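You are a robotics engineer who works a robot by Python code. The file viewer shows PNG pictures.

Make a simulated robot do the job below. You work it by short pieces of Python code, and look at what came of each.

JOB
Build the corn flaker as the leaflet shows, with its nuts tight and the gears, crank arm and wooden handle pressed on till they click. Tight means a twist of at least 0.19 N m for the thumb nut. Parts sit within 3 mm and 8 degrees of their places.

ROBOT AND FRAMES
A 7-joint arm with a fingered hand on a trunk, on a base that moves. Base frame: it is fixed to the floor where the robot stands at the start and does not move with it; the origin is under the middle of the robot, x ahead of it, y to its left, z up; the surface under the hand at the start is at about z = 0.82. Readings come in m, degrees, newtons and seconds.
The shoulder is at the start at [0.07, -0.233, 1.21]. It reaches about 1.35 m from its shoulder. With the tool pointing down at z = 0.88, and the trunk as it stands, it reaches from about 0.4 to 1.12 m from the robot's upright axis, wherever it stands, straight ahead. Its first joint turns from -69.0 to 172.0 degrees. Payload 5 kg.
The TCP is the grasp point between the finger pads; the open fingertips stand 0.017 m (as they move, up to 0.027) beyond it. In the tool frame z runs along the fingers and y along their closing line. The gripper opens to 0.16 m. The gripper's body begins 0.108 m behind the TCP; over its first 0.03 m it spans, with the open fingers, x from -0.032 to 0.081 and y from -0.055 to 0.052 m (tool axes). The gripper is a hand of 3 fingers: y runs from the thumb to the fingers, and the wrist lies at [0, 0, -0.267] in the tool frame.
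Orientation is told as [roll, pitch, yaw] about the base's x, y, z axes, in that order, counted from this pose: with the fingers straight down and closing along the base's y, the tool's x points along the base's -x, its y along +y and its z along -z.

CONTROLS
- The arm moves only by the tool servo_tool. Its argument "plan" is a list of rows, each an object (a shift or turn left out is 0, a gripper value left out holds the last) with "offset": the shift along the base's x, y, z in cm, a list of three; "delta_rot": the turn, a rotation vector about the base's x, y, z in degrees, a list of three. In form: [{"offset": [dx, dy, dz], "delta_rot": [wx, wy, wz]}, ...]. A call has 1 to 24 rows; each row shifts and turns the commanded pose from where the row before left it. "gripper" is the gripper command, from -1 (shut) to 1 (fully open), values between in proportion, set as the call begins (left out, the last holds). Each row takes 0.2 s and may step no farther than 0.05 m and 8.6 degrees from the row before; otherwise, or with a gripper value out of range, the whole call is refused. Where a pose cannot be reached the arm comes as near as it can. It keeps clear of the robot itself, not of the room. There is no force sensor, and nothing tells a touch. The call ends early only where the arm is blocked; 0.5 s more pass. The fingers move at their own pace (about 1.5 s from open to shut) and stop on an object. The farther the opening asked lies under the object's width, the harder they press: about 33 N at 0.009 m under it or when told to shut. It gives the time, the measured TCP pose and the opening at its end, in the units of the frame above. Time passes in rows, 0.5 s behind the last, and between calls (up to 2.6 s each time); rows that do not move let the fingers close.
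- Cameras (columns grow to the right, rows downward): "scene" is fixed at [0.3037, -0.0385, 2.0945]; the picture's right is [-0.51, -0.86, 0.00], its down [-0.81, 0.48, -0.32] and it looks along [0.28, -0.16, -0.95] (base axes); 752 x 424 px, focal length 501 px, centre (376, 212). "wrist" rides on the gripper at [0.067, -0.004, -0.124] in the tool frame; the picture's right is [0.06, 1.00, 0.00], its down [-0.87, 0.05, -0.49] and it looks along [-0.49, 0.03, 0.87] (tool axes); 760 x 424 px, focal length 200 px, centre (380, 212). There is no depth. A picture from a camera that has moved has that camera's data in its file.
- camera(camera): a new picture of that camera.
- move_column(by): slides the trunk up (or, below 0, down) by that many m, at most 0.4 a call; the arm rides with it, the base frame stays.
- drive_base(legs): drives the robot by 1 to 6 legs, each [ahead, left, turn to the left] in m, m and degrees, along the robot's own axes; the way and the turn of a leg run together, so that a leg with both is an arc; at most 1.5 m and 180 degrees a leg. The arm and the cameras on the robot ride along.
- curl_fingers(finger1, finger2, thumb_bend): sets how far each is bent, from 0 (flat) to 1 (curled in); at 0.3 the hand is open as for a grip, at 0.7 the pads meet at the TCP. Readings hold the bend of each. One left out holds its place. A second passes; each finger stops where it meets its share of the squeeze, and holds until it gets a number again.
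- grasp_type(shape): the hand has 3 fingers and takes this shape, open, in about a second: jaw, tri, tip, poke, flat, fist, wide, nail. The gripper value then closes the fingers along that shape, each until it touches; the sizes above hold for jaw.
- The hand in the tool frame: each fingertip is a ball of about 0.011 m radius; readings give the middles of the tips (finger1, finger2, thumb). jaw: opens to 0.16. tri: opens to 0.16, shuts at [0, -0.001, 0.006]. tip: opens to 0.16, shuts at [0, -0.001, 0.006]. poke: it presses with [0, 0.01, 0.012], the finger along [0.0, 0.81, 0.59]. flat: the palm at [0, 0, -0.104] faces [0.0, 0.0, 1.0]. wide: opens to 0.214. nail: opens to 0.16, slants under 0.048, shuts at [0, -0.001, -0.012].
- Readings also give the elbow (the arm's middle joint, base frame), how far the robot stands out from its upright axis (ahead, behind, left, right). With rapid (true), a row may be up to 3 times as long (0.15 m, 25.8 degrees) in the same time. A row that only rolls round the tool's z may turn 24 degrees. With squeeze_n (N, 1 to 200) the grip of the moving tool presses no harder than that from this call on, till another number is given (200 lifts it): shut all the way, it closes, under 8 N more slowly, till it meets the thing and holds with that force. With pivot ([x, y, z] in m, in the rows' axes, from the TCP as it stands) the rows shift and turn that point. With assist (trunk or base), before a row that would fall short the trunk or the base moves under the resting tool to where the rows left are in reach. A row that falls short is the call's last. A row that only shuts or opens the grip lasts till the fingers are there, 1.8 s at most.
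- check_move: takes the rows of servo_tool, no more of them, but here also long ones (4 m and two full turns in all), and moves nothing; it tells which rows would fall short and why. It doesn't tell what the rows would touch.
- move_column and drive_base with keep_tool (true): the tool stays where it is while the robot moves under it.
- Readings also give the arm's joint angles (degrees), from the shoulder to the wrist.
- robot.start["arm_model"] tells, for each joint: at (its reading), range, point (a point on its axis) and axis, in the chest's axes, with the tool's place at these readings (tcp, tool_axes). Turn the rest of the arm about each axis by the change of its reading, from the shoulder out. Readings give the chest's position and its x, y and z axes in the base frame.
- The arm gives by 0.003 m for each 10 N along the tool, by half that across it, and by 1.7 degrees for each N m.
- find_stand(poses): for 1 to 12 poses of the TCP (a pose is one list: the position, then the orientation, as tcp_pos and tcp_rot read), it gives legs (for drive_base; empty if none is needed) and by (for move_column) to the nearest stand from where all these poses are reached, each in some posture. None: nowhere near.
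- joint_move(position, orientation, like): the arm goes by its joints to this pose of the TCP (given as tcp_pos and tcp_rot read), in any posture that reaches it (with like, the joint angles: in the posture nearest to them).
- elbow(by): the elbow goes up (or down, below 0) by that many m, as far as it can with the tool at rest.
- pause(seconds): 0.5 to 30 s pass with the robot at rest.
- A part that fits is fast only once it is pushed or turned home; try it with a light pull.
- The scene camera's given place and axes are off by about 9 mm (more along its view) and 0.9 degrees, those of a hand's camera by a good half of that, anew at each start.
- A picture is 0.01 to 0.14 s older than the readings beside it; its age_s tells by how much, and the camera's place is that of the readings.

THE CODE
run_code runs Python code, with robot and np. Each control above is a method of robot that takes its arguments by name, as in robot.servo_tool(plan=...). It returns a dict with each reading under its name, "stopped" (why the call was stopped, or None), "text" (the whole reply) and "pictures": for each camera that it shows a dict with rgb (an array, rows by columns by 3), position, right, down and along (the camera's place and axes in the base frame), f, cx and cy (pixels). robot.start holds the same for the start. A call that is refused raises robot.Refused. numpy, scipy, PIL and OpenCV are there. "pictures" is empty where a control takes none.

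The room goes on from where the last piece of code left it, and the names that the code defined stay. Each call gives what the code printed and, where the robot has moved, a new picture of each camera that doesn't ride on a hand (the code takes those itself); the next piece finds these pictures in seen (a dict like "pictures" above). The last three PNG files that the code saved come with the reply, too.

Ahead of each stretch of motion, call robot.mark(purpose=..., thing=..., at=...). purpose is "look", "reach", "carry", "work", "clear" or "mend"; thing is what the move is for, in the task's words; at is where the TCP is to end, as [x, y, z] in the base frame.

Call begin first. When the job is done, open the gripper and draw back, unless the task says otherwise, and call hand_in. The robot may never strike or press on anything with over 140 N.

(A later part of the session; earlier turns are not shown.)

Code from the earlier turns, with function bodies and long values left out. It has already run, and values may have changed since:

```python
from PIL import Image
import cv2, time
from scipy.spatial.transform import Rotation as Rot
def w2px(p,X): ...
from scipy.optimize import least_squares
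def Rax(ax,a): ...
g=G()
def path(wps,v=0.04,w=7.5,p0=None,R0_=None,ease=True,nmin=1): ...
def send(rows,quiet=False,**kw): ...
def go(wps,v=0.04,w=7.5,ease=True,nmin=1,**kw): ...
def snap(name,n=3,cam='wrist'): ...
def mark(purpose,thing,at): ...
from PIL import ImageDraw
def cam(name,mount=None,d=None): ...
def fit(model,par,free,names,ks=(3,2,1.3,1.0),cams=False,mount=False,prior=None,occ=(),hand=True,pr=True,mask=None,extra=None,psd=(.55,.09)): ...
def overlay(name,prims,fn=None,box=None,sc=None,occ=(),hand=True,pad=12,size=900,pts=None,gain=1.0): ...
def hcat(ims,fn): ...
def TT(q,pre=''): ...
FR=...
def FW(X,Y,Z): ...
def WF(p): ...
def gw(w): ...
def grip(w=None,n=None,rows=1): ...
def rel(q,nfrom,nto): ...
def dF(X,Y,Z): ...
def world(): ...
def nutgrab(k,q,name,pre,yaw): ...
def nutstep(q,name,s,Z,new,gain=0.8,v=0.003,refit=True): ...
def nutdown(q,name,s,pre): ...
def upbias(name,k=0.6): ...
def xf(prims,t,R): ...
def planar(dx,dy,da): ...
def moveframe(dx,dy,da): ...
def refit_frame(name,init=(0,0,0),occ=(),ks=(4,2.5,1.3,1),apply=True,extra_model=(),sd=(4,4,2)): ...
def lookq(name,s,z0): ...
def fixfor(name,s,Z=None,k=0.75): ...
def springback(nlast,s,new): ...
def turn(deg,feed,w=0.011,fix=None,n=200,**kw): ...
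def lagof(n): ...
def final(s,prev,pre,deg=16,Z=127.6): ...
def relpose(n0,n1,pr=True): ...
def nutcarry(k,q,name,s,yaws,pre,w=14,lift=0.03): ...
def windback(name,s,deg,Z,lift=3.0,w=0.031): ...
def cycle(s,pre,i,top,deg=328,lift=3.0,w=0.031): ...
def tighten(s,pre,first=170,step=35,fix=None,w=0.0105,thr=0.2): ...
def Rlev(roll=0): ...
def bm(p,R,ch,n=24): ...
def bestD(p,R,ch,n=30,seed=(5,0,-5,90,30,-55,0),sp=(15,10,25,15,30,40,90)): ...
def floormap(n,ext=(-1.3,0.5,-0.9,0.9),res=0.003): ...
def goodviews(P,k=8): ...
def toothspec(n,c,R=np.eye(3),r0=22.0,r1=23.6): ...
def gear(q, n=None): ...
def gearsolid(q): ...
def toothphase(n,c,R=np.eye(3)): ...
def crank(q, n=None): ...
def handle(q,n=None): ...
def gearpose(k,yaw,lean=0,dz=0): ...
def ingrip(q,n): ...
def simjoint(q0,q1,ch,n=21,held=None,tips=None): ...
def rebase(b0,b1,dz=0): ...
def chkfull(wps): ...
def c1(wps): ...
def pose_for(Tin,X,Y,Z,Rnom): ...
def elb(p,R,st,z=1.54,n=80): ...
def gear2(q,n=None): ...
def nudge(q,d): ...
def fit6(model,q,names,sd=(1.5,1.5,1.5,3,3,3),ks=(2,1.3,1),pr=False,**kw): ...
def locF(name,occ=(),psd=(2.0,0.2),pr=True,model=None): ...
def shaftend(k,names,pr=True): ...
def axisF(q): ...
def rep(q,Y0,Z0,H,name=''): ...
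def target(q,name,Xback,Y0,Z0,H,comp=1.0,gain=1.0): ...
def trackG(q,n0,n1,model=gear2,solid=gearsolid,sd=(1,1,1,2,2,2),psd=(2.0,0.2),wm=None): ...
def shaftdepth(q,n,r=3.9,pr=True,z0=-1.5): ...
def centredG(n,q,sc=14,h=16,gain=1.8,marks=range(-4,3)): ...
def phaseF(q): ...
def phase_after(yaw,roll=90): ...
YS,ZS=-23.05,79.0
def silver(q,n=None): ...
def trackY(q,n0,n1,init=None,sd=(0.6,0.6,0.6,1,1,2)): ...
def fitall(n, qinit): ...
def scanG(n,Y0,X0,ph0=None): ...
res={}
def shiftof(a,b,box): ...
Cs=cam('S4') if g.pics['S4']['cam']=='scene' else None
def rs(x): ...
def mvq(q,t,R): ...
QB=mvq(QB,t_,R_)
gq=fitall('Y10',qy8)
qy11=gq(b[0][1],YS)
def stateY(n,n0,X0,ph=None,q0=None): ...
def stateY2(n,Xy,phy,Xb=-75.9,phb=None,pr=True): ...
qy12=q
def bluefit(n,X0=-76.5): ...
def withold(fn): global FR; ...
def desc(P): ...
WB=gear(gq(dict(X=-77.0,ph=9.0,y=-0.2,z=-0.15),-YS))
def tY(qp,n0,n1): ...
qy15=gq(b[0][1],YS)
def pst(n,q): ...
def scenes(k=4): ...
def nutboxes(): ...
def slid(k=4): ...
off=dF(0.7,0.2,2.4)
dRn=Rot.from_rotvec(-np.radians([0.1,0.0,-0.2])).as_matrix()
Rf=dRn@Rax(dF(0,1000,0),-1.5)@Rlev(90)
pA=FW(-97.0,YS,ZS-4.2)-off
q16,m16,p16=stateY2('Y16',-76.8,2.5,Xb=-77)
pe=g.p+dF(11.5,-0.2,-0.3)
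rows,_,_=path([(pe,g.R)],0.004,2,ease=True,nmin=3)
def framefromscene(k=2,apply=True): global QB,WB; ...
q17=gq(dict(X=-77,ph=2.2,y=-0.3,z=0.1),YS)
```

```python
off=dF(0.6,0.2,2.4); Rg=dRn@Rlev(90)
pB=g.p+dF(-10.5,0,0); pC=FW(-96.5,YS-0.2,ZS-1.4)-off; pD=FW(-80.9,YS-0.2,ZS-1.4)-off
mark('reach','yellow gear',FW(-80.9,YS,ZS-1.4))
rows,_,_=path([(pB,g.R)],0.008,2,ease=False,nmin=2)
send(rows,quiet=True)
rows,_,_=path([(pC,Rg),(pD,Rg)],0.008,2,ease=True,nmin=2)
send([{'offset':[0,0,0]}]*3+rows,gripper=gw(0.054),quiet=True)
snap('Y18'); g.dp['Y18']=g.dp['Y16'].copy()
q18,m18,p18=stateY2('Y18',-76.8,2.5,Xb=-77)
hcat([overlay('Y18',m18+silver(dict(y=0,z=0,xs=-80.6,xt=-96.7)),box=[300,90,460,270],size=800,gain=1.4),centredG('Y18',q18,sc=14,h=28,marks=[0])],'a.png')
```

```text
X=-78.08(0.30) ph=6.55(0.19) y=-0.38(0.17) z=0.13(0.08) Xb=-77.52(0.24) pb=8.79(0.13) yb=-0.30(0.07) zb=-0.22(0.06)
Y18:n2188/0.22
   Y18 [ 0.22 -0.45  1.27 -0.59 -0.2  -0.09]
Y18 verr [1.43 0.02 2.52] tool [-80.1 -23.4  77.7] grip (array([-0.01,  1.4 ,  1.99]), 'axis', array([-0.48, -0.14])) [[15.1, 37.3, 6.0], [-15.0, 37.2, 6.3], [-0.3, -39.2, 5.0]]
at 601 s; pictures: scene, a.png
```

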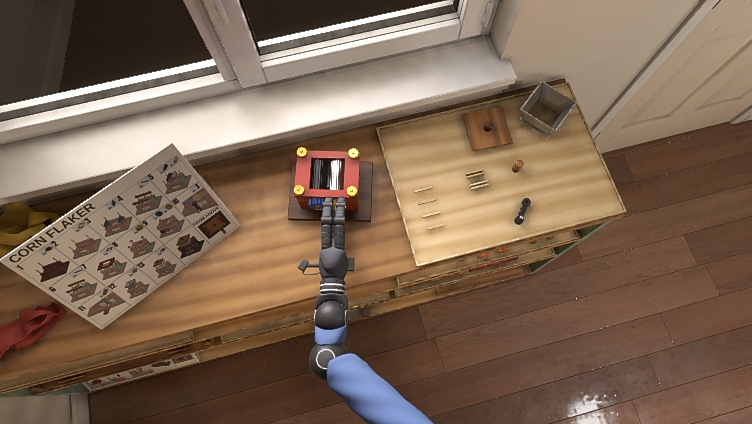

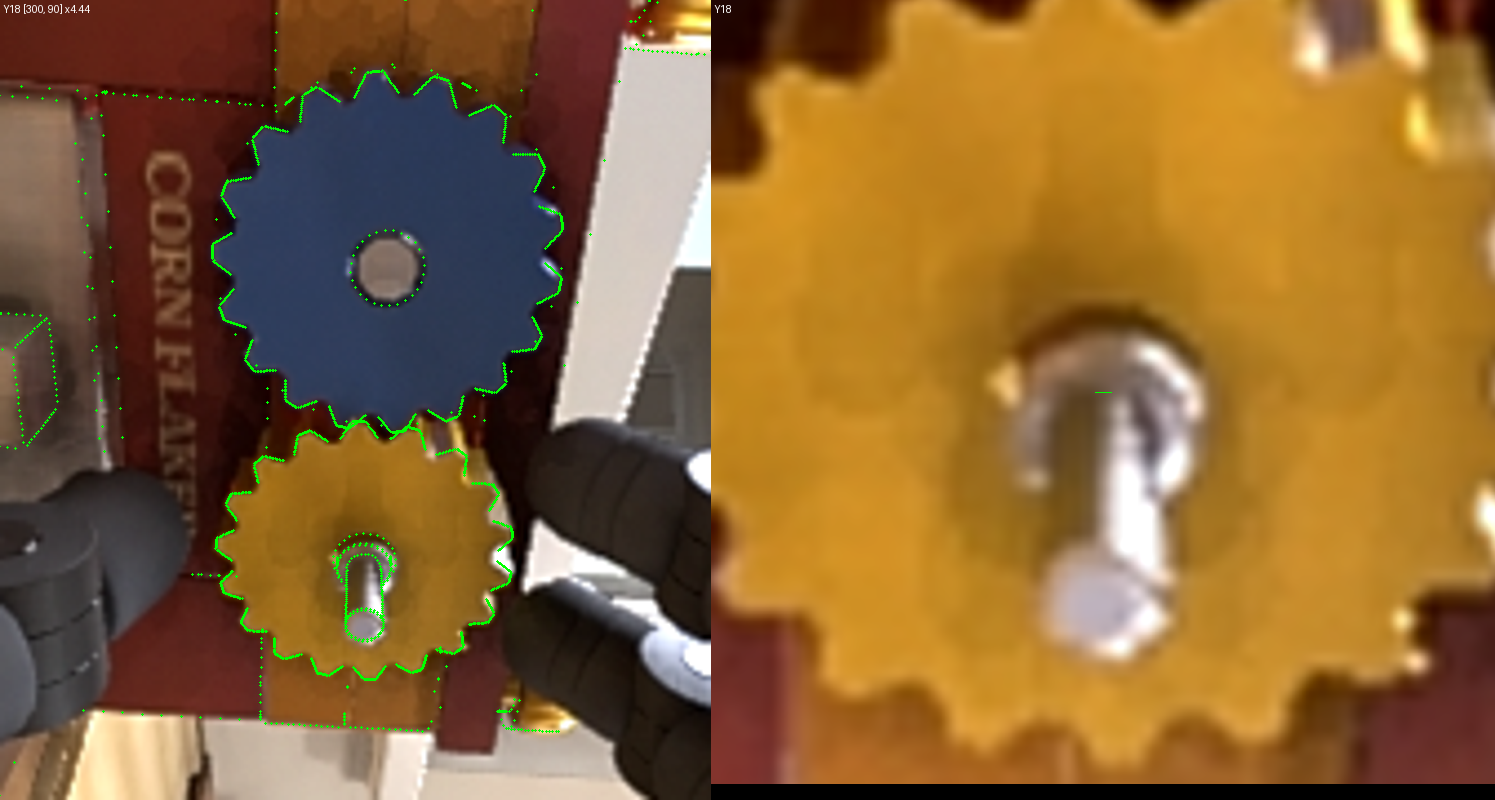

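```python
def standout(n,q):
    # gear front free in its plane + depth, then tip circle along the gear's (frame X) axis
    p=dict(zip(['X','y','z'],axisF(q)[0]-[0,YS,ZS])); p['ph']=(20-phaseF(q))%20
    p=fit(lambda p,n:gear(gq(p,YS))[2:]+[gear(gq(p,YS))[0]],p,dict(X=0.3,ph=3,y=2,z=2),[n],ks=(1.3,1),pr=False); q=gq(p,YS)
    C=cam(n); best=[]
    img=C['rgb'].astype(np.float32); bl=img[...,2]   # blue channel: the yellow face is dark in it
    for d in np.arange(12,24,0.1):
        sc=0
        for dz in np.arange(-0.8,0.81,0.2):
            th=np.radians(np.arange(-100,101,10)); c=FW(p['X']-d,YS+p['y'],ZS+p['z']+dz)
            ring=lambda r: w2px(C,np.array([c+dF(0,-r*np.cos(t),r*np.sin(t)) for t in th]))
            s=lambda uv: cv2.remap(bl,(uv[:,0]-0.5).astype(np.float32)[None],(uv[:,1]-0.5).astype(np.float32)[None],cv2.INTER_LINEAR)[0]
            v=np.minimum(s(ring(2.2)),110).mean()-np.minimum(s(ring(3.2)),110).mean(); best.append((v,d,dz))
    best.sort(reverse=True); return q,round(best[0][1],2),round(best[0][2],2),p
for n,q_ in [('Y15',qy15),('Y16',q16),('Y18',q18)]:
    q,d,dz,p=standout(n,q_); print(n,d,dz,{k:round(float(v),2) for k,v in p.items()})
for n in ['Y8','Y9']:
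    q,d,dz,p=withold(lambda:standout(n,gq(res[n],YS))); print(n,d,dz,{k:round(float(v),2) for k,v in p.items()})
for n,q_ in [('Y11',qy11),('Y12',qy12)]:
    q,d,dz,p=standout(n,q_); print(n,d,dz,{k:round(float(v),2) for k,v in p.items()})
```

```text
Y15 19.3 -0.0 {'X': -76.82, 'y': -0.32, 'z': 0.2, 'ph': 1.72}
Y16 19.7 -0.0 {'X': -77.05, 'y': -0.3, 'z': 0.23, 'ph': 2.06}
Y18 19.4 0.2 {'X': -77.85, 'y': -0.61, 'z': 0.13, 'ph': 6.44}
Y8 19.4 0.2 {'X': -76.75, 'y': -0.03, 'z': 0.04, 'ph': 19.47}
Y9 19.5 0.4 {'X': -76.81, 'y': -0.25, 'z': 0.04, 'ph': 1.64}
Y11 14.6 0.4 {'X': -83.89, 'y': -0.27, 'z': -0.12, 'ph': 8.0}
Y12 13.7 0.8 {'X': -83.77, 'y': -0.77, 'z': -0.21, 'ph': 6.19}
at 601 s; pictures: none, as the robot has not moved
```

```python
grip(None,13,rows=1)
mark('work','yellow gear',g.p+dF(-5.5,0,0))
go([(g.p+dF(-5.5,0,0),g.R)],v=0.002,quiet=True)
snap('Y19'); g.dp['Y19']=g.dp['Y18'].copy()
qq=gq(dict(X=-80.5,ph=6.5,y=0,z=0),YS)
fit(lambda q_,n:world()+WB,{'d':0},{'d':1},['Y19'],ks=(4,2.5,1.3,1),cams=True,occ=gearsolid(qq),psd=(2.0,0.3),pr=False)
b=scanG('Y19',YS,[-80,-83]); print([(round(s,1),{k:round(float(v),2) for k,v in p.items()}) for s,p in b[:3]]); qy19=gq(b[0][1],YS)
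pst('Y19',qy19); print(standout('Y19',qy19)[1:])
hcat([centredG('Y18',q18,sc=14,h=28,marks=[0]),centredG('Y19',qy19,sc=14,h=28,marks=[0])],'a.png')
```

```text
t 602.9 stop None tcp [0.6979, -0.1525, 0.9173] [89.6, 0.4, -121.8] w 0.037 | err mm [0.6 0.5 0.3] deg [0.65 0.13 0.27] | q [10.7, -3.5, -31.1, 74.1, 51.9, 1.0, 5.9]
tips [[15.6, 28.4, 6.1], [-15.0, 29.4, 5.8], [0.1, -29.9, 4.3]] [0.61, 0.61, 0.61]
[(83.6, {'X': -84.63, 'ph': 6.63, 'y': -0.34, 'z': 0.23}), (48.7, {'X': -84.43, 'ph': 5.28, 'y': -0.32, 'z': 0.12}), (43.2, {'X': -83.68, 'ph': 10.22, 'y': 0.07, 'z': -0.23})]
Y19 dp [-0.6  -0.68  1.45 -0.61  0.02 -0.22] grip (array([-0.23,  1.5 ,  2.53]), 'axis', array([-0.41, -0.01])) verr [-0.16  0.28  2.53] meas-cmd [-0.11  1.33  0.31] tool [-87.2 -23.2  77.7] [[15.6, 28.4, 6.1], [-15.0, 29.4, 5.8], [0.2, -29.0, 5.1]]
(np.float64(13.8), np.float64(-0.0), {'X': np.float64(-84.37579101049671), 'y': np.float64(-0.8377280426088873), 'z': np.float64(0.2954147271212418), 'ph': np.float64(5.975270158536705)})
at 604 s; pictures: scene, a.png
```

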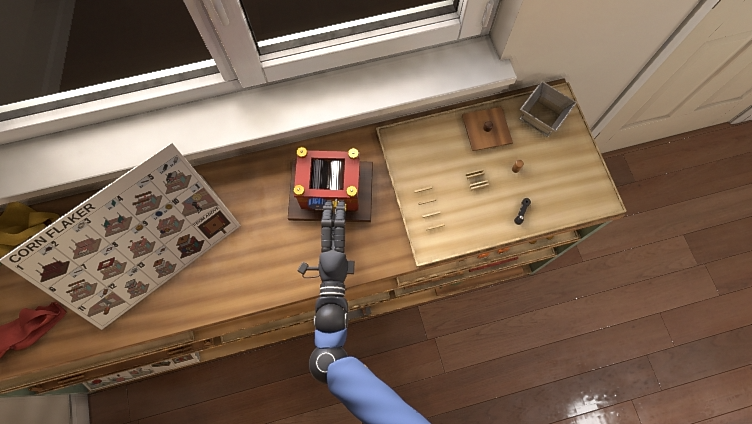

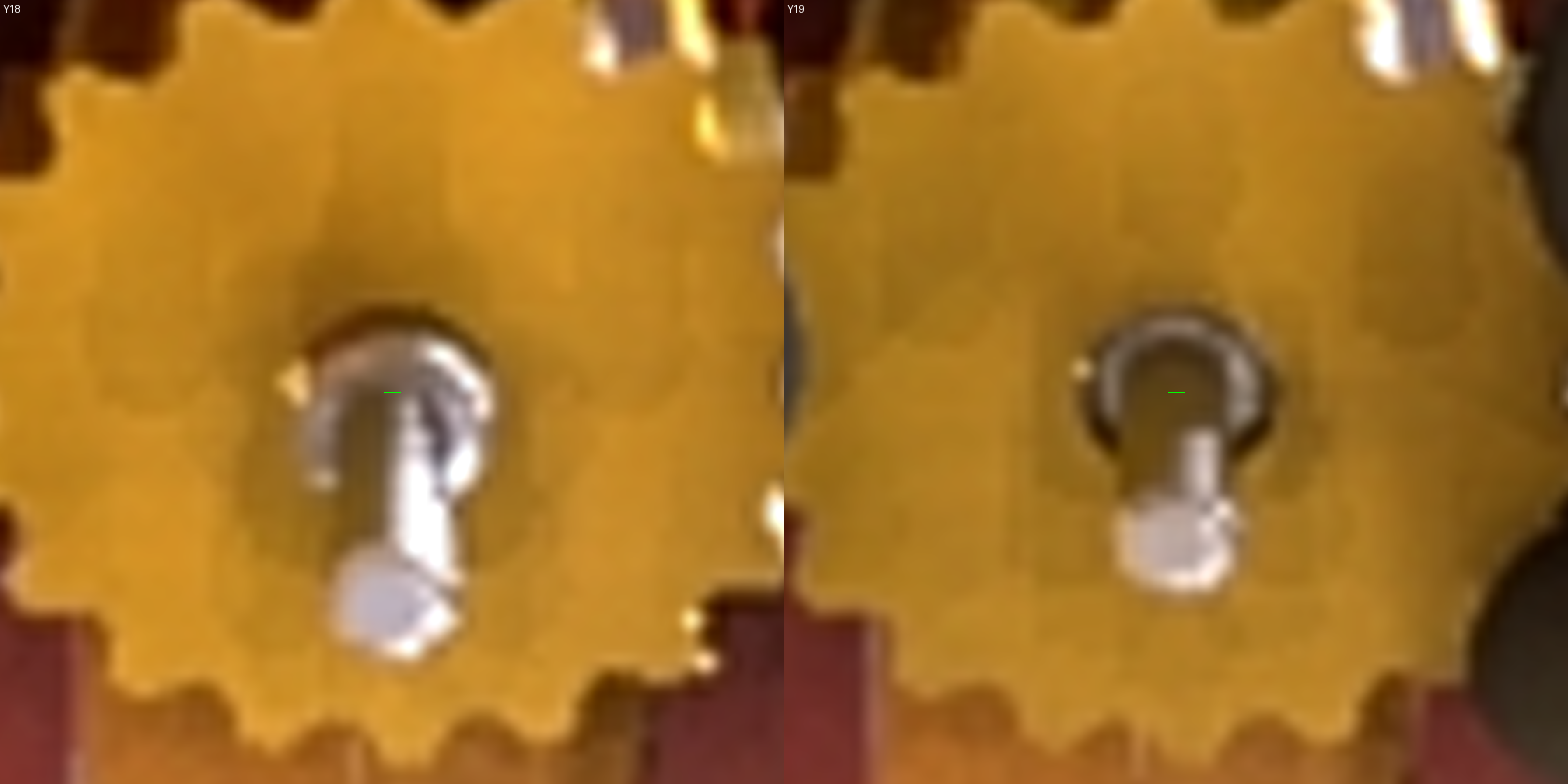

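```python
for n in ['G5','G6','G7','G8','G9','G10','G11','Y5','Y6','Qu','Qu2','G1','T9','T10','T11','N1','U12','U13','U14','U15','U16','U17','V12','V13','K6','K7','T1']:
    C=cam(n); print(n,WF(C['position']).round(0),(TT(FR)[1].T@C['along']).round(2))
def big(n,box,sc,gain=1.6): 
    im=Image.fromarray(np.clip(g.pics[n]['rgb']*gain,0,255).astype(np.uint8)).crop(box); im=im.resize((int(im.width*sc),int(im.height*sc)),Image.BICUBIC); ImageDraw.Draw(im).text((3,3),n,fill=(255,255,255)); return im
def around(n,P,h=60,sc=7,gain=1.6):
    u,v=w2px(cam(n),P); return big(n,[int(u-h),int(v-h),int(u+h),int(v+h)],sc,gain)
hcat([around(n,FW(-62,0,80)) for n in ['G8','G9']],'a.png'); hcat([around(n,FW(-62,0,80)) for n in ['G10','G11']],'b.png'); hcat([around(n,FW(-62,0,80)) for n in ['Y5','Y6']],'c.png')
```

```text
G5 [  68. -236.  152.] [ 0.49  0.17 -0.85]
G6 [-272.   55.  109.] [ 0.81 -0.59  0.05]
G7 [-265.   71.   92.] [ 0.81 -0.59  0.05]
G8 [-264.   70.   93.] [ 0.81 -0.58  0.04]
G9 [-206.  116.   69.] [ 0.78 -0.62  0.05]
G10 [-207.  118.   70.] [ 0.78 -0.62  0.05]
G11 [-199.  118.   71.] [ 0.78 -0.62  0.05]
Y5 [-247.   64.   72.] [ 0.85 -0.53  0.04]
Y6 [-222.   61.   72.] [ 0.85 -0.53  0.03]
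Qu [ -9. 113. 249.] [ 0.38 -0.32 -0.87]
Qu2 [ -9. 113. 249.] [ 0.38 -0.32 -0.87]
G1 [  71. -234.  178.] [ 0.49  0.17 -0.85]
T9 [ -8. -70. 237.] [-0.03  0.49 -0.87]
T10 [ -8. -70. 237.] [-0.03  0.49 -0.87]
T11 [ -7. -70. 236.] [-0.03  0.49 -0.87]
N1 [ 125. -247.  201.] [-0.45  0.2  -0.87]
U12 [ -13. -313.   48.] [ 0.94  0.3  -0.15]
U13 [-29.  -3. 284.] [-0.15 -0.02 -0.99]
U14 [-27.  -4. 279.] [-0.16 -0.02 -0.99]
U15 [-28.  -4. 270.] [-0.16 -0.02 -0.99]
U16 [-27.  -5. 230.] [-0.16 -0.02 -0.99]
U17 [-27.  -5. 231.] [-0.16 -0.01 -0.99]
V12 [  6.   5. 229.] [ 0.18  0.02 -0.98]
V13 [  6.   4. 229.] [ 0.18  0.02 -0.98]
K6 [ -8. -49. 220.] [-0.01  0.49 -0.87]
K7 [-53. -83. 307.] [ 0.12  0.48 -0.87]
T1 [-53. -81. 307.] [ 0.12  0.48 -0.87]
at 604 s; pictures: a.png, b.png, c.png
```

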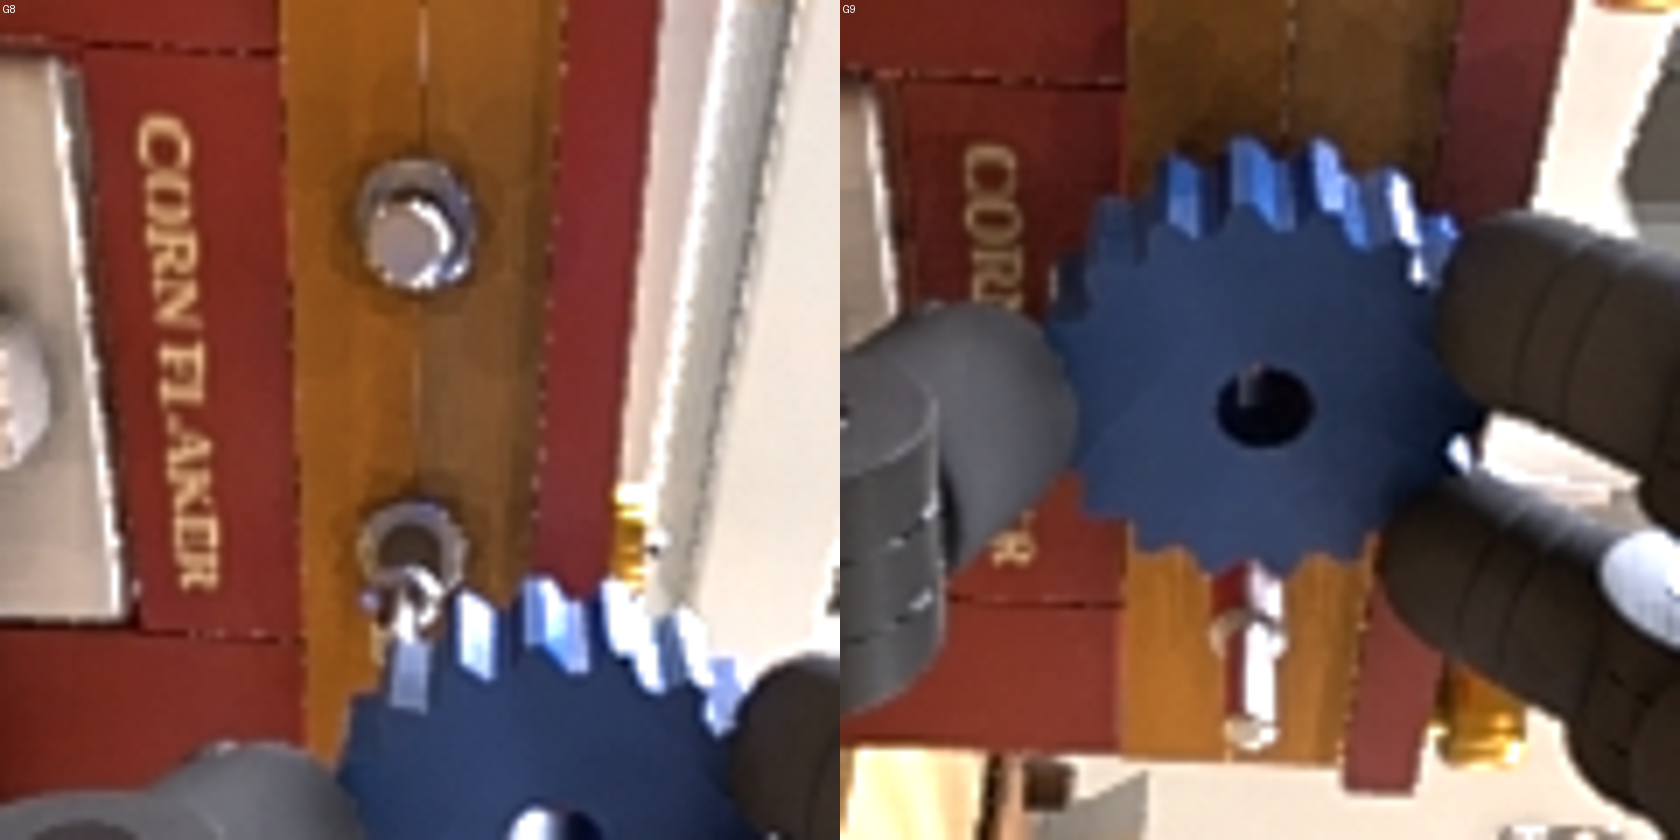

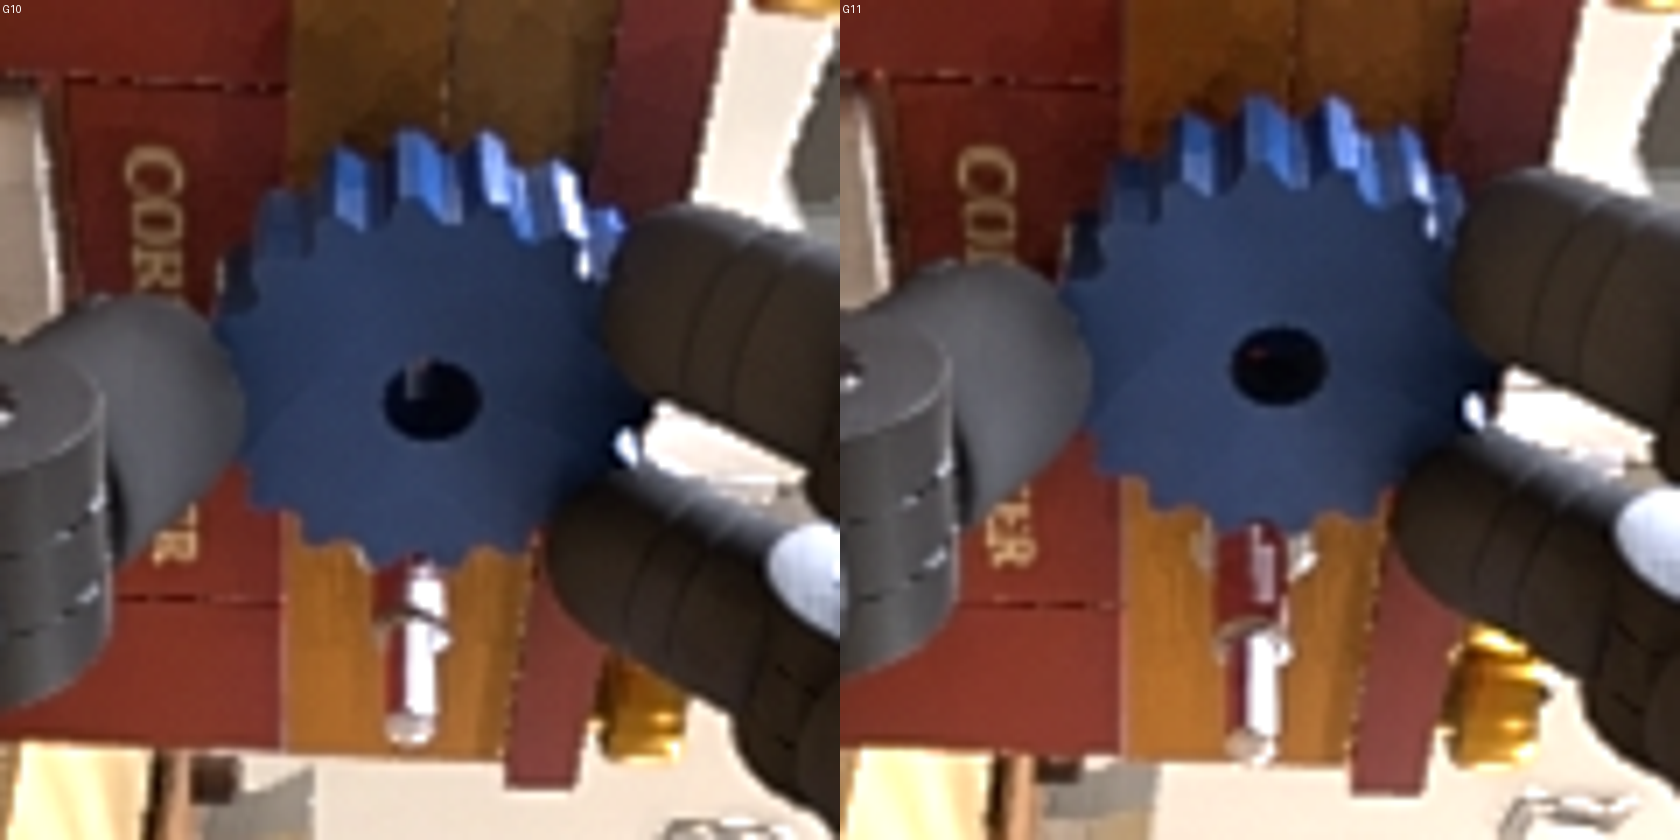

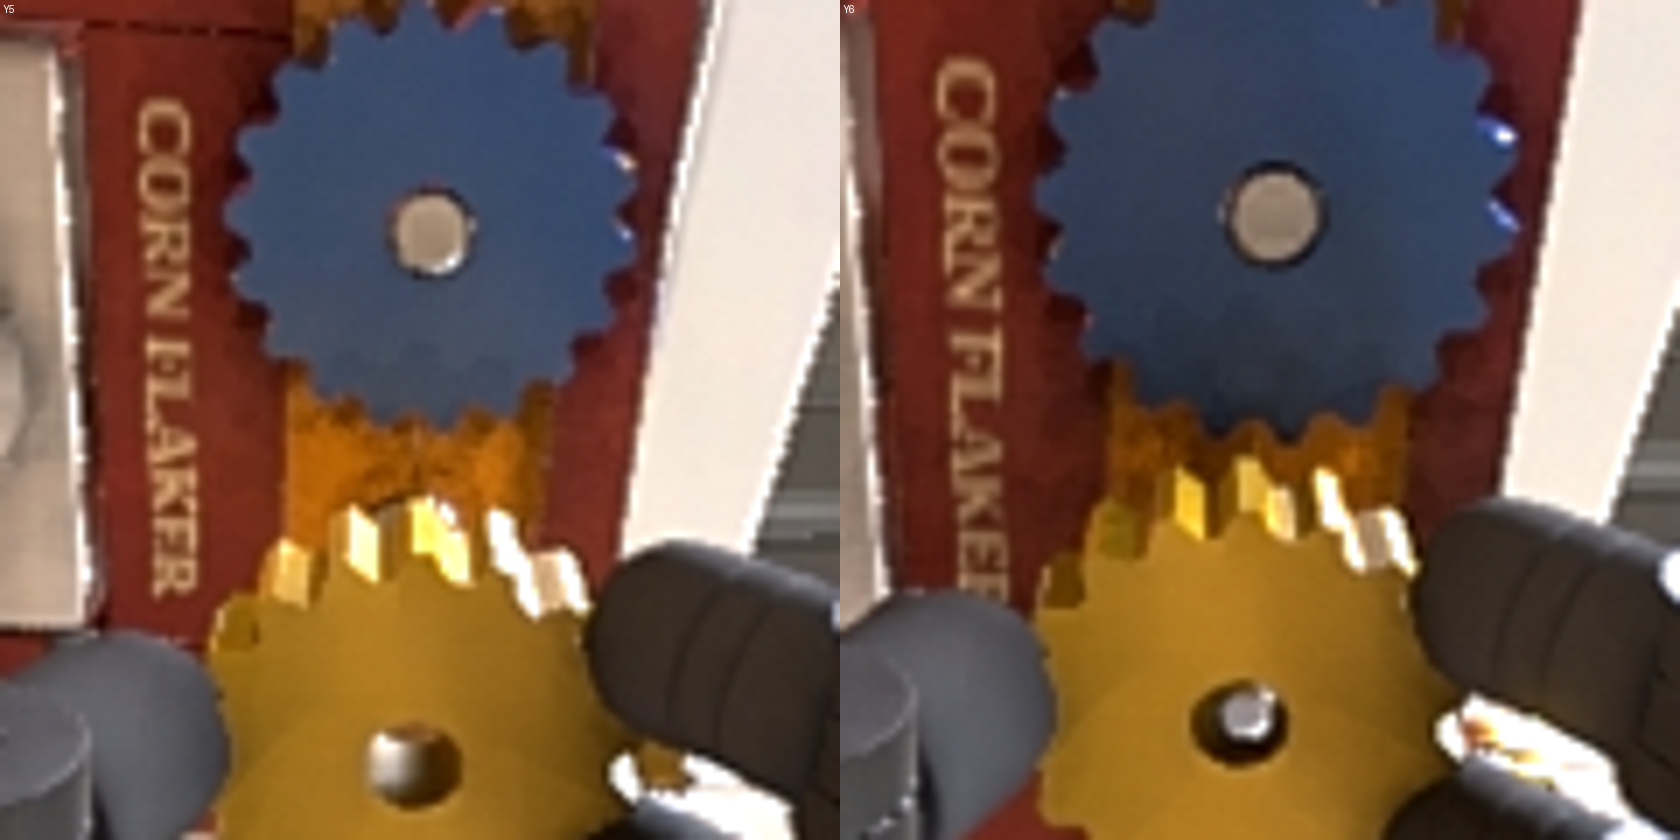

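```python
def Fold(n): 
    return FW
# frame pose has changed since; just use generous crops
hcat([around(n,FW(-66,0,80),h=65,sc=7) for n in ['U17','V13']],'a.png')
hcat([around(n,FW(-66,-10,80),h=65,sc=7) for n in ['K6','T11']],'b.png')
for n in ['L1','L2','L3']: print(n,cam(n)['position'].round(3))
hcat([big(n,[0,0,760,424],1.3,1.0) for n in ['L2']]+[big(n,[0,0,760,424],1.3,1.0) for n in ['L3']],'c.png')
```

```text
L1 [0.75 0.27 1.12]
L2 [0.695 0.262 1.024]
L3 [0.657 0.255 0.963]
at 604 s; pictures: a.png, b.png, c.png
```

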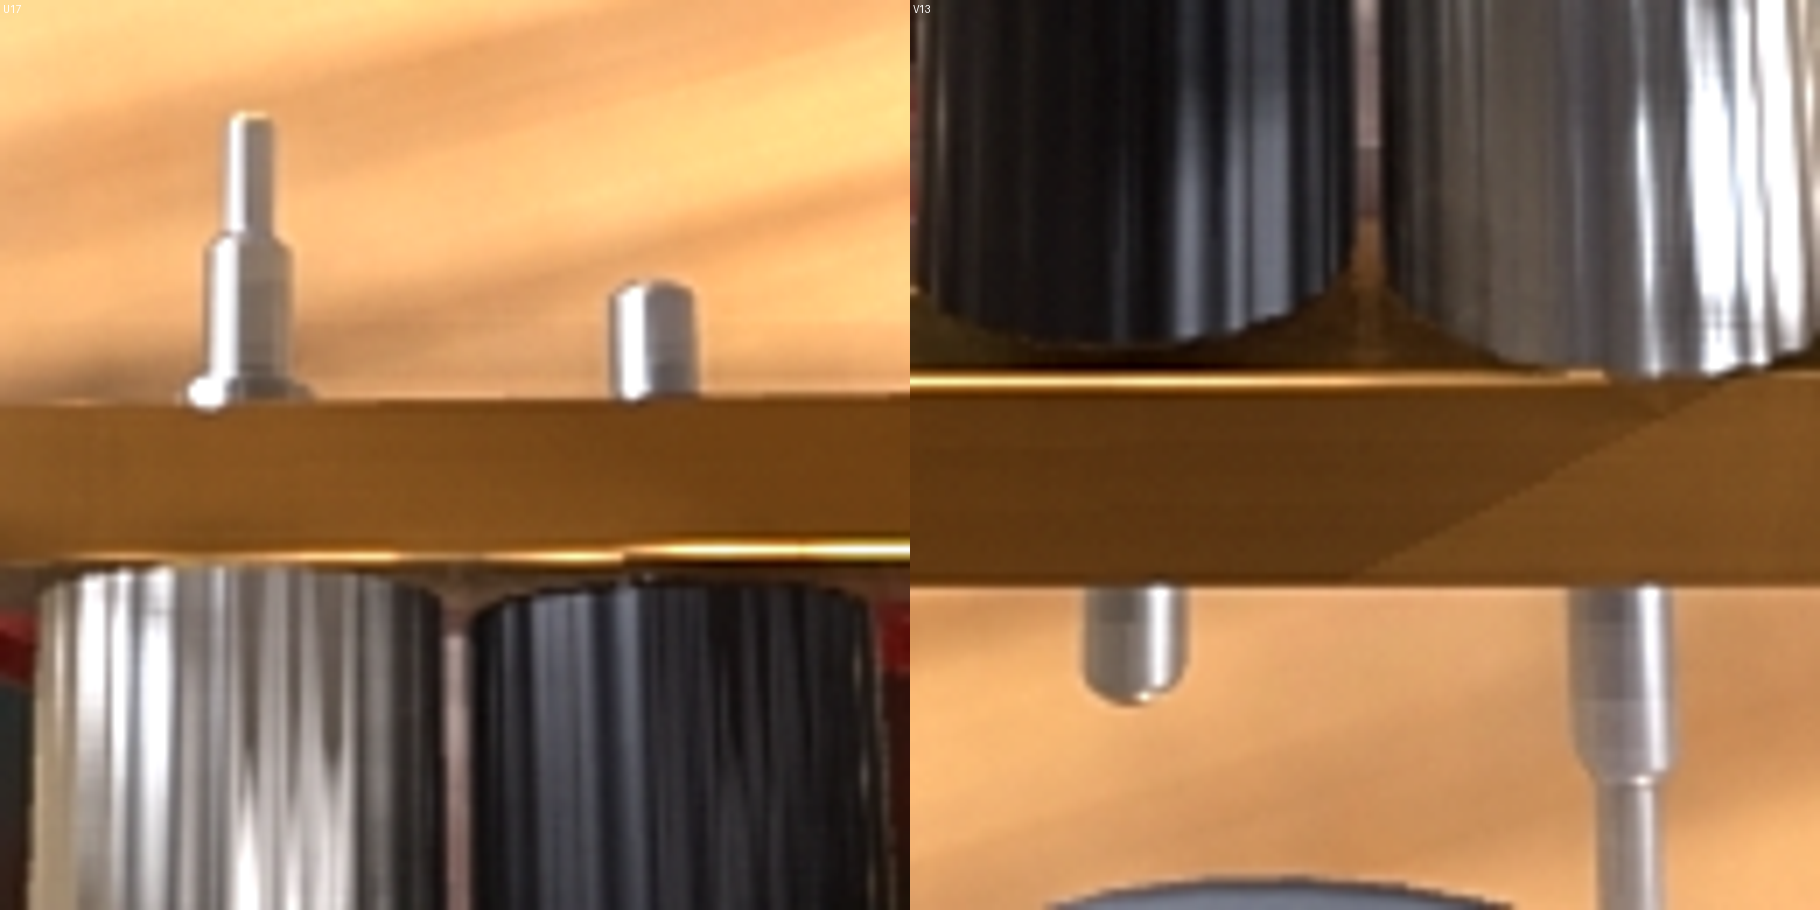

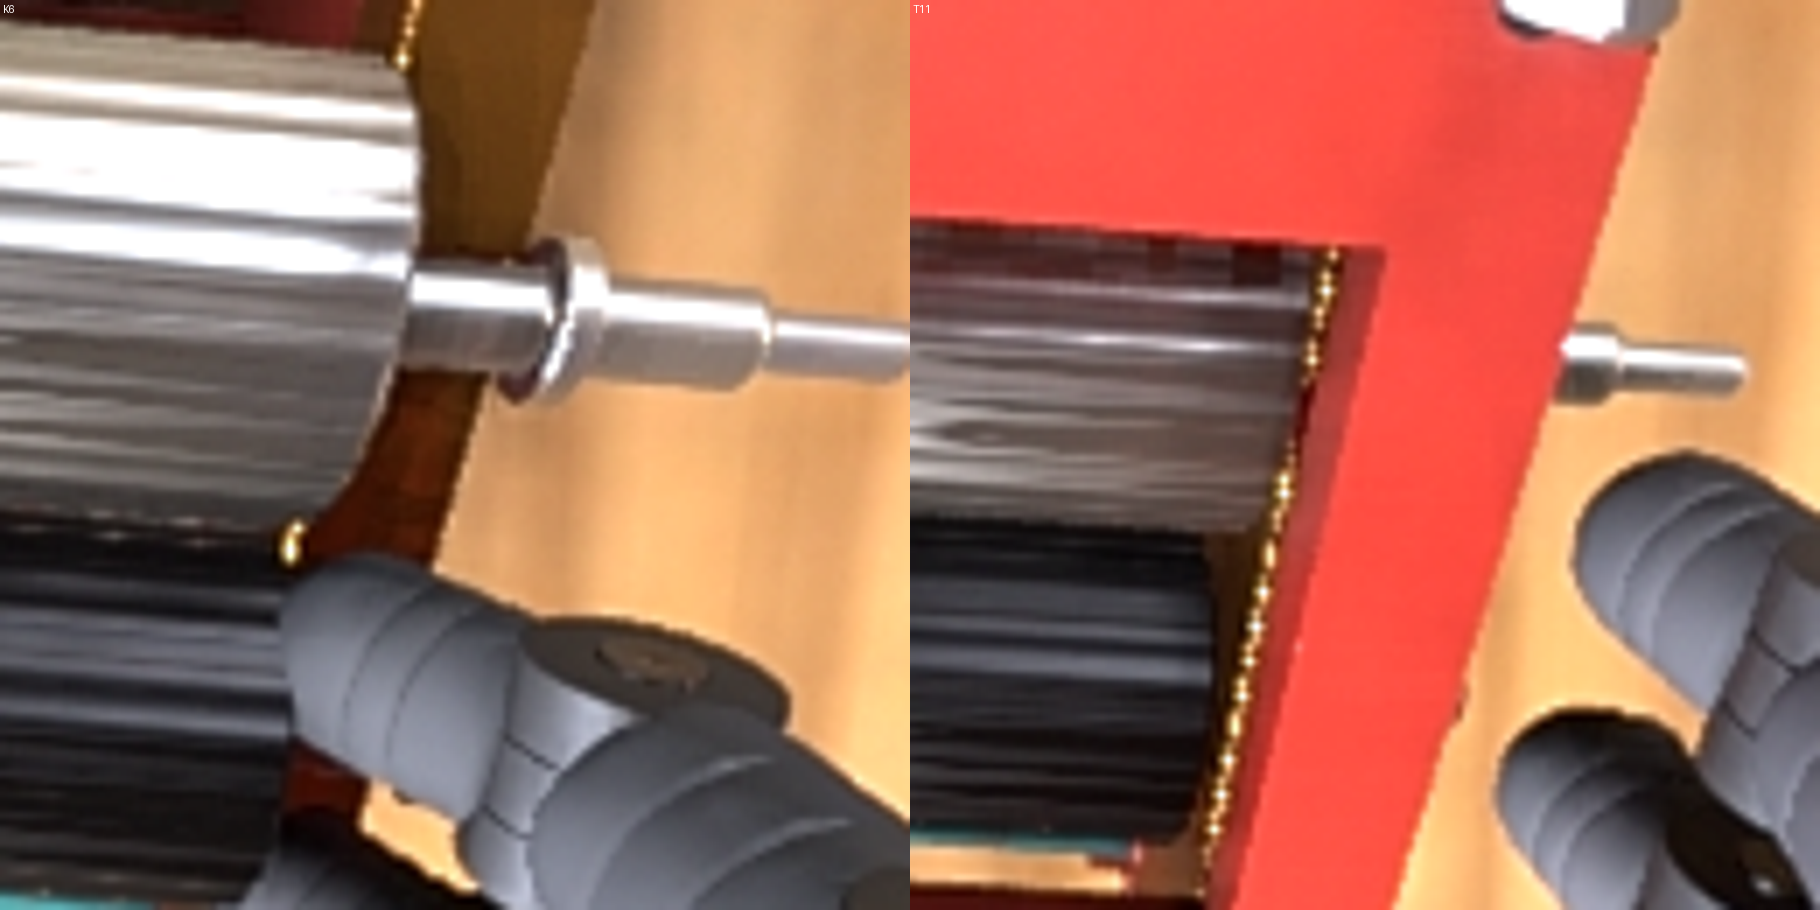

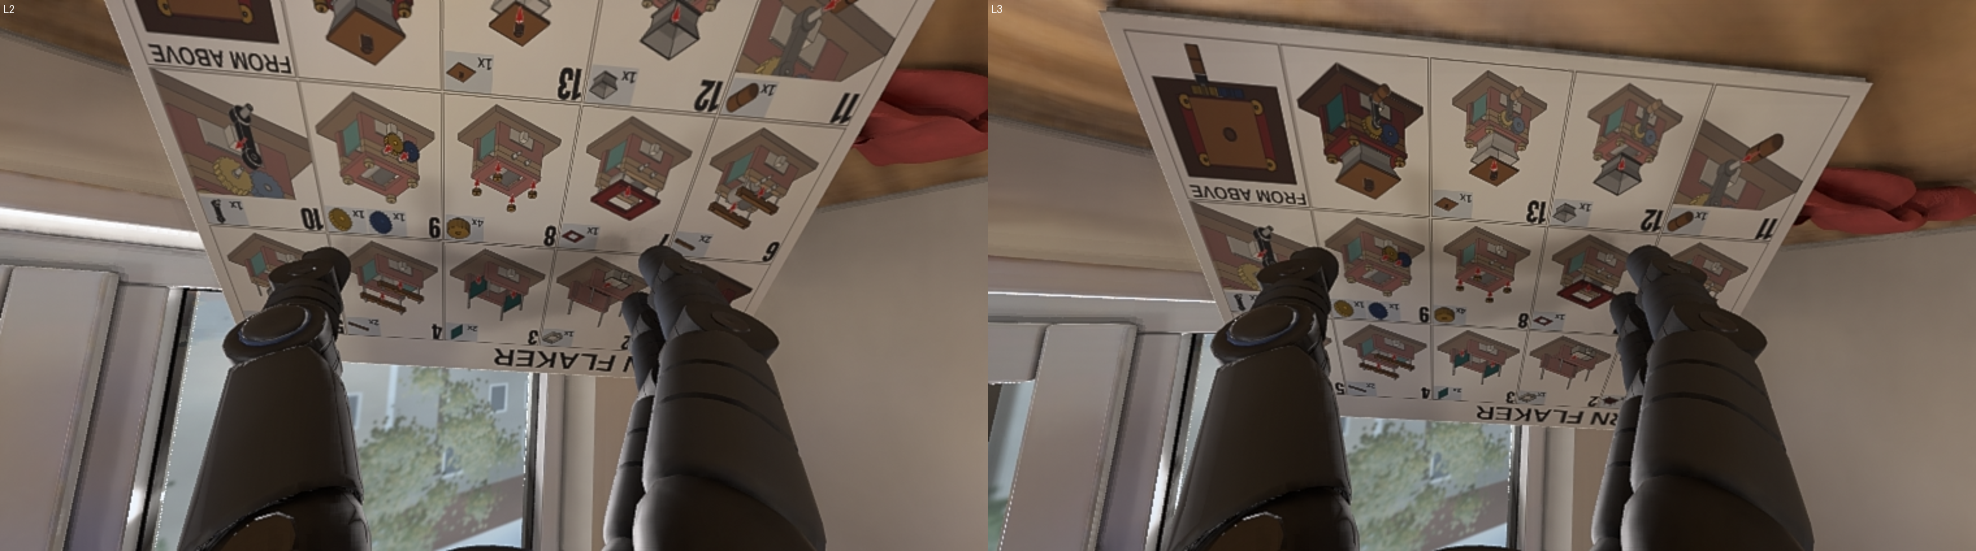

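```python
fs,S_=scenes(40)
print(fs)
sel=list(range(len(fs)-24,len(fs)))
ims=[]
for i in sel:
    im=Image.fromarray(np.clip(S_[i]*1.5,0,255).astype(np.uint8)).crop([302,150,352,200]).resize((300,300),Image.BICUBIC); ImageDraw.Draw(im).text((3,3),fs[i][5:9],fill=(255,255,0)); ims.append(im)
W=300; im=Image.new('RGB',(W*6,W*4))
for i,a in enumerate(ims): im.paste(a,(i%6*W,i//6*W))
im.save('a.png')
```

```text
['pics/1133_scene.png', 'pics/1139_scene.png', 'pics/1144_scene.png', 'pics/1149_scene.png', 'pics/1153_scene.png', 'pics/1156_scene.png', 'pics/1161_scene.png', 'pics/1170_scene.png', 'pics/1173_scene.png', 'pics/1180_scene.png', 'pics/1189_scene.png', 'pics/1192_scene.png', 'pics/1198_scene.png', 'pics/1203_scene.png', 'pics/1208_scene.png', 'pics/1213_scene.png', 'pics/1218_scene.png', 'pics/1223_scene.png', 'pics/1228_scene.png', 'pics/1233_scene.png', 'pics/1239_scene.png', 'pics/1241_scene.png', 'pics/1247_scene.png', 'pics/1253_scene.png', 'pics/1262_scene.png', 'pics/1268_scene.png', 'pics/1273_scene.png', 'pics/1278_scene.png', 'pics/1283_scene.png', 'pics/1288_scene.png', 'pics/1293_scene.png', 'pics/1298_scene.png', 'pics/1304_scene.png', 'pics/1309_scene.png', 'pics/1314_scene.png', 'pics/1319_scene.png', 'pics/1324_scene.png', 'pics/1329_scene.png', 'pics/1335_scene.png', 'pics/1341_scene.png']
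at 604 s; pictures: a.png
```

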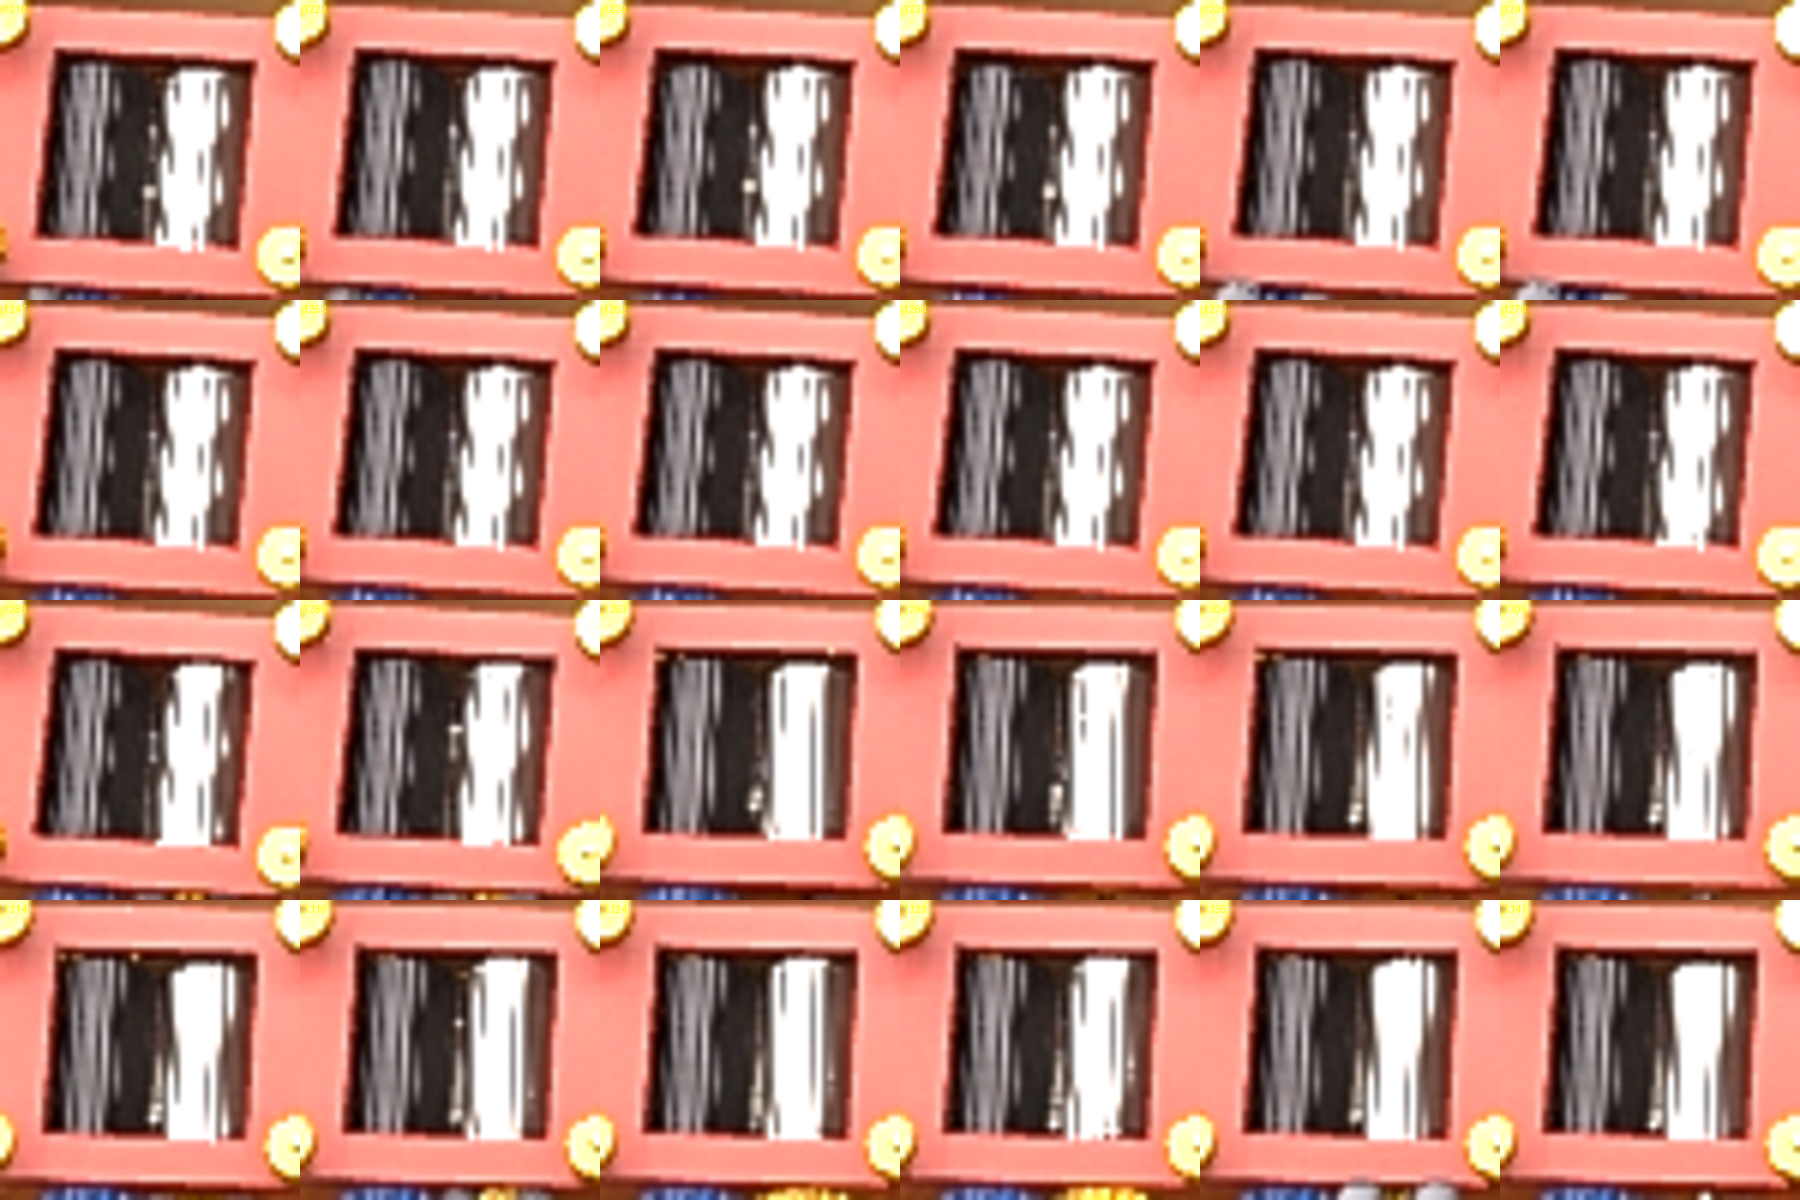

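```python
def edgepos(col,y0,y1,lo=None):
    # sub-pixel place of a dark->bright step between rows y0..y1 by the area method
    c=col[y0:y1]; i=int(np.argmin(c[:-3])); a=c[i] if lo is None else lo; b=col[y1:y1+3].mean()
    fr=np.clip((c[i:]-a)/(b-a),0,1); return y1-fr.sum()
def plateedge(img,x):
    c=img[153:162,x,0]; i=int(np.argmin(c)); b=c[:2].mean(); a=c[i]; fr=np.clip((c[:i+1]-a)/(b-a),0,1); return 153+fr.sum()
lab={'1218':'G13','1223':'G14 push','1228':'G15','1233':'G16 pull','1239':'G17 push back','1278':'Y7','1283':'Y8 push','1288':'Y9 push','1293':'Y10 pull','1298':'Y11','1304':'Y12','1309':'Y13','1314':'Y14','1319':'Y15 push','1324':'Y16','1329':'Y17 face','1335':'Y18','1341':'Y19 pull'}
for f,s in zip(fs,S_):
    k=f[5:9]
    if int(k)<1198: continue
    gimg=s[...,2]
    es=[edgepos(gimg[:,x],158,163)-plateedge(s,x) for x in range(332,337)]
    eb=[edgepos(gimg[:,x],157,162)-plateedge(s,x) for x in range(315,319)]
    print(k,'%-14s silver %.2f mm  black %.2f mm'%(lab.get(k,''),np.median(es)*2.65,np.median(eb)*2.65))
```

```text
1198                silver 6.45 mm  black 6.63 mm
1203                silver 6.48 mm  black 6.72 mm
1208                silver 6.47 mm  black 6.81 mm
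1213                silver 6.44 mm  black 6.72 mm
1218 G13            silver 6.52 mm  black 6.84 mm
1223 G14 push       silver 6.42 mm  black 7.07 mm
1228 G15            silver 5.87 mm  black 7.77 mm
1233 G16 pull       silver 5.82 mm  black 7.49 mm
1239 G17 push back  silver 5.85 mm  black 6.26 mm
1241                silver 5.89 mm  black 6.30 mm
1247                silver 5.86 mm  black 6.34 mm
1253                silver 5.81 mm  black 5.53 mm
1262                silver 5.88 mm  black 6.32 mm
1268                silver 5.90 mm  black 6.25 mm
1273                silver 5.82 mm  black 6.28 mm
1278 Y7             silver 5.72 mm  black 6.32 mm
1283 Y8 push        silver 4.94 mm  black 6.34 mm
1288 Y9 push        silver 4.98 mm  black 5.18 mm
1293 Y10 pull       silver 5.97 mm  black 5.35 mm
1298 Y11            silver 6.00 mm  black 4.94 mm
1304 Y12            silver 6.02 mm  black 5.13 mm
1309 Y13            silver 6.04 mm  black 4.97 mm
1314 Y14            silver 6.03 mm  black 5.10 mm
1319 Y15 push       silver 4.87 mm  black 4.85 mm
1324 Y16            silver 5.22 mm  black 5.01 mm
1329 Y17 face       silver 4.81 mm  black 4.72 mm
1335 Y18            silver 5.98 mm  black 5.07 mm
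1341 Y19 pull       silver 6.37 mm  black 5.15 mm
at 604 s; pictures: none, as the robot has not moved
```

```python
mark('mend','yellow gear',g.p+dF(-16,0,0))
send([{'offset':[0,0,0]},{'offset':[0,0,0]},{'offset':(dF(-0.8,0,0)*100).tolist()},{'offset':(dF(-0.8,0,0)*100).tolist()}],gripper=gw(0.048),quiet=True)
grip(None,13,rows=1)
go([(g.p+dF(-14.0,0,0),g.R)],v=0.008,quiet=True)
snap('Y20'); g.dp['Y20']=g.dp['Y19'].copy(); q=nudge(rel(qy19,'Y19','Y20'),[0,0,-1.6,0,0,0])
fit(lambda q_,n:world()+WB,{'d':0},{'d':1},['Y20'],ks=(4,2.5,1.3,1),cams=True,occ=gearsolid(q),psd=(2.0,0.3),pr=True)
q=nudge(rel(qy19,'Y19','Y20'),[0,0,-1.6,0,0,0]); q['H']=14.0
qy20=fit6(gear2,q,['Y20'],sd=(1,1,1.5,2,2,4),ks=(3,2,1.3,1)); rep(qy20,YS,ZS,14.0); pst('Y20',qy20); print(phaseF(qy20))
overlay('Y20',world()+WB+gear2(qy20)+silver(dict(y=0,z=0,xs=-82.5,xt=-98.5)),'b.png',box=[300,90,460,270],size=1000,gain=1.4)
```

```text
t 607.1 stop None tcp [0.6913, -0.1482, 0.9159] [89.6, 0.4, -121.8] w 0.0374 | err mm [-0.   1.  -1.1] deg [0.65 0.13 0.27] | q [10.0, -3.5, -31.2, 74.7, 52.1, 1.1, 5.6]
tips [[15.3, 27.8, 5.4], [-14.9, 29.4, 5.5], [0.3, -28.8, 4.5]] [0.61, 0.61, 0.61]
d=0.00(1.00)
Y20:n1268/0.25
   Y20 [-0.38  0.75  2.04 -0.61  0.06 -0.44]
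 front X -98.4 back X -84.4 | back face off (Y 0.34, Z -0.15) front off (Y -0.03, Z -0.47) tilt (Y 1.5, Z 1.3)
Y20 dp [-0.38  0.75  2.04 -0.61  0.06 -0.44] grip (array([-0.46,  1.36,  4.22]), 'axis', array([1.45, 1.37])) verr [-0.01  0.83  1.98] meas-cmd [ 0.57 -0.52 -0.39] tool [-102.6  -22.6   77.2] [[15.3, 27.8, 5.4], [-14.9, 29.4, 5.5], [-0.2, -29.1, 4.9]]
15.99223168419076
at 608 s; pictures: scene, b.png
```

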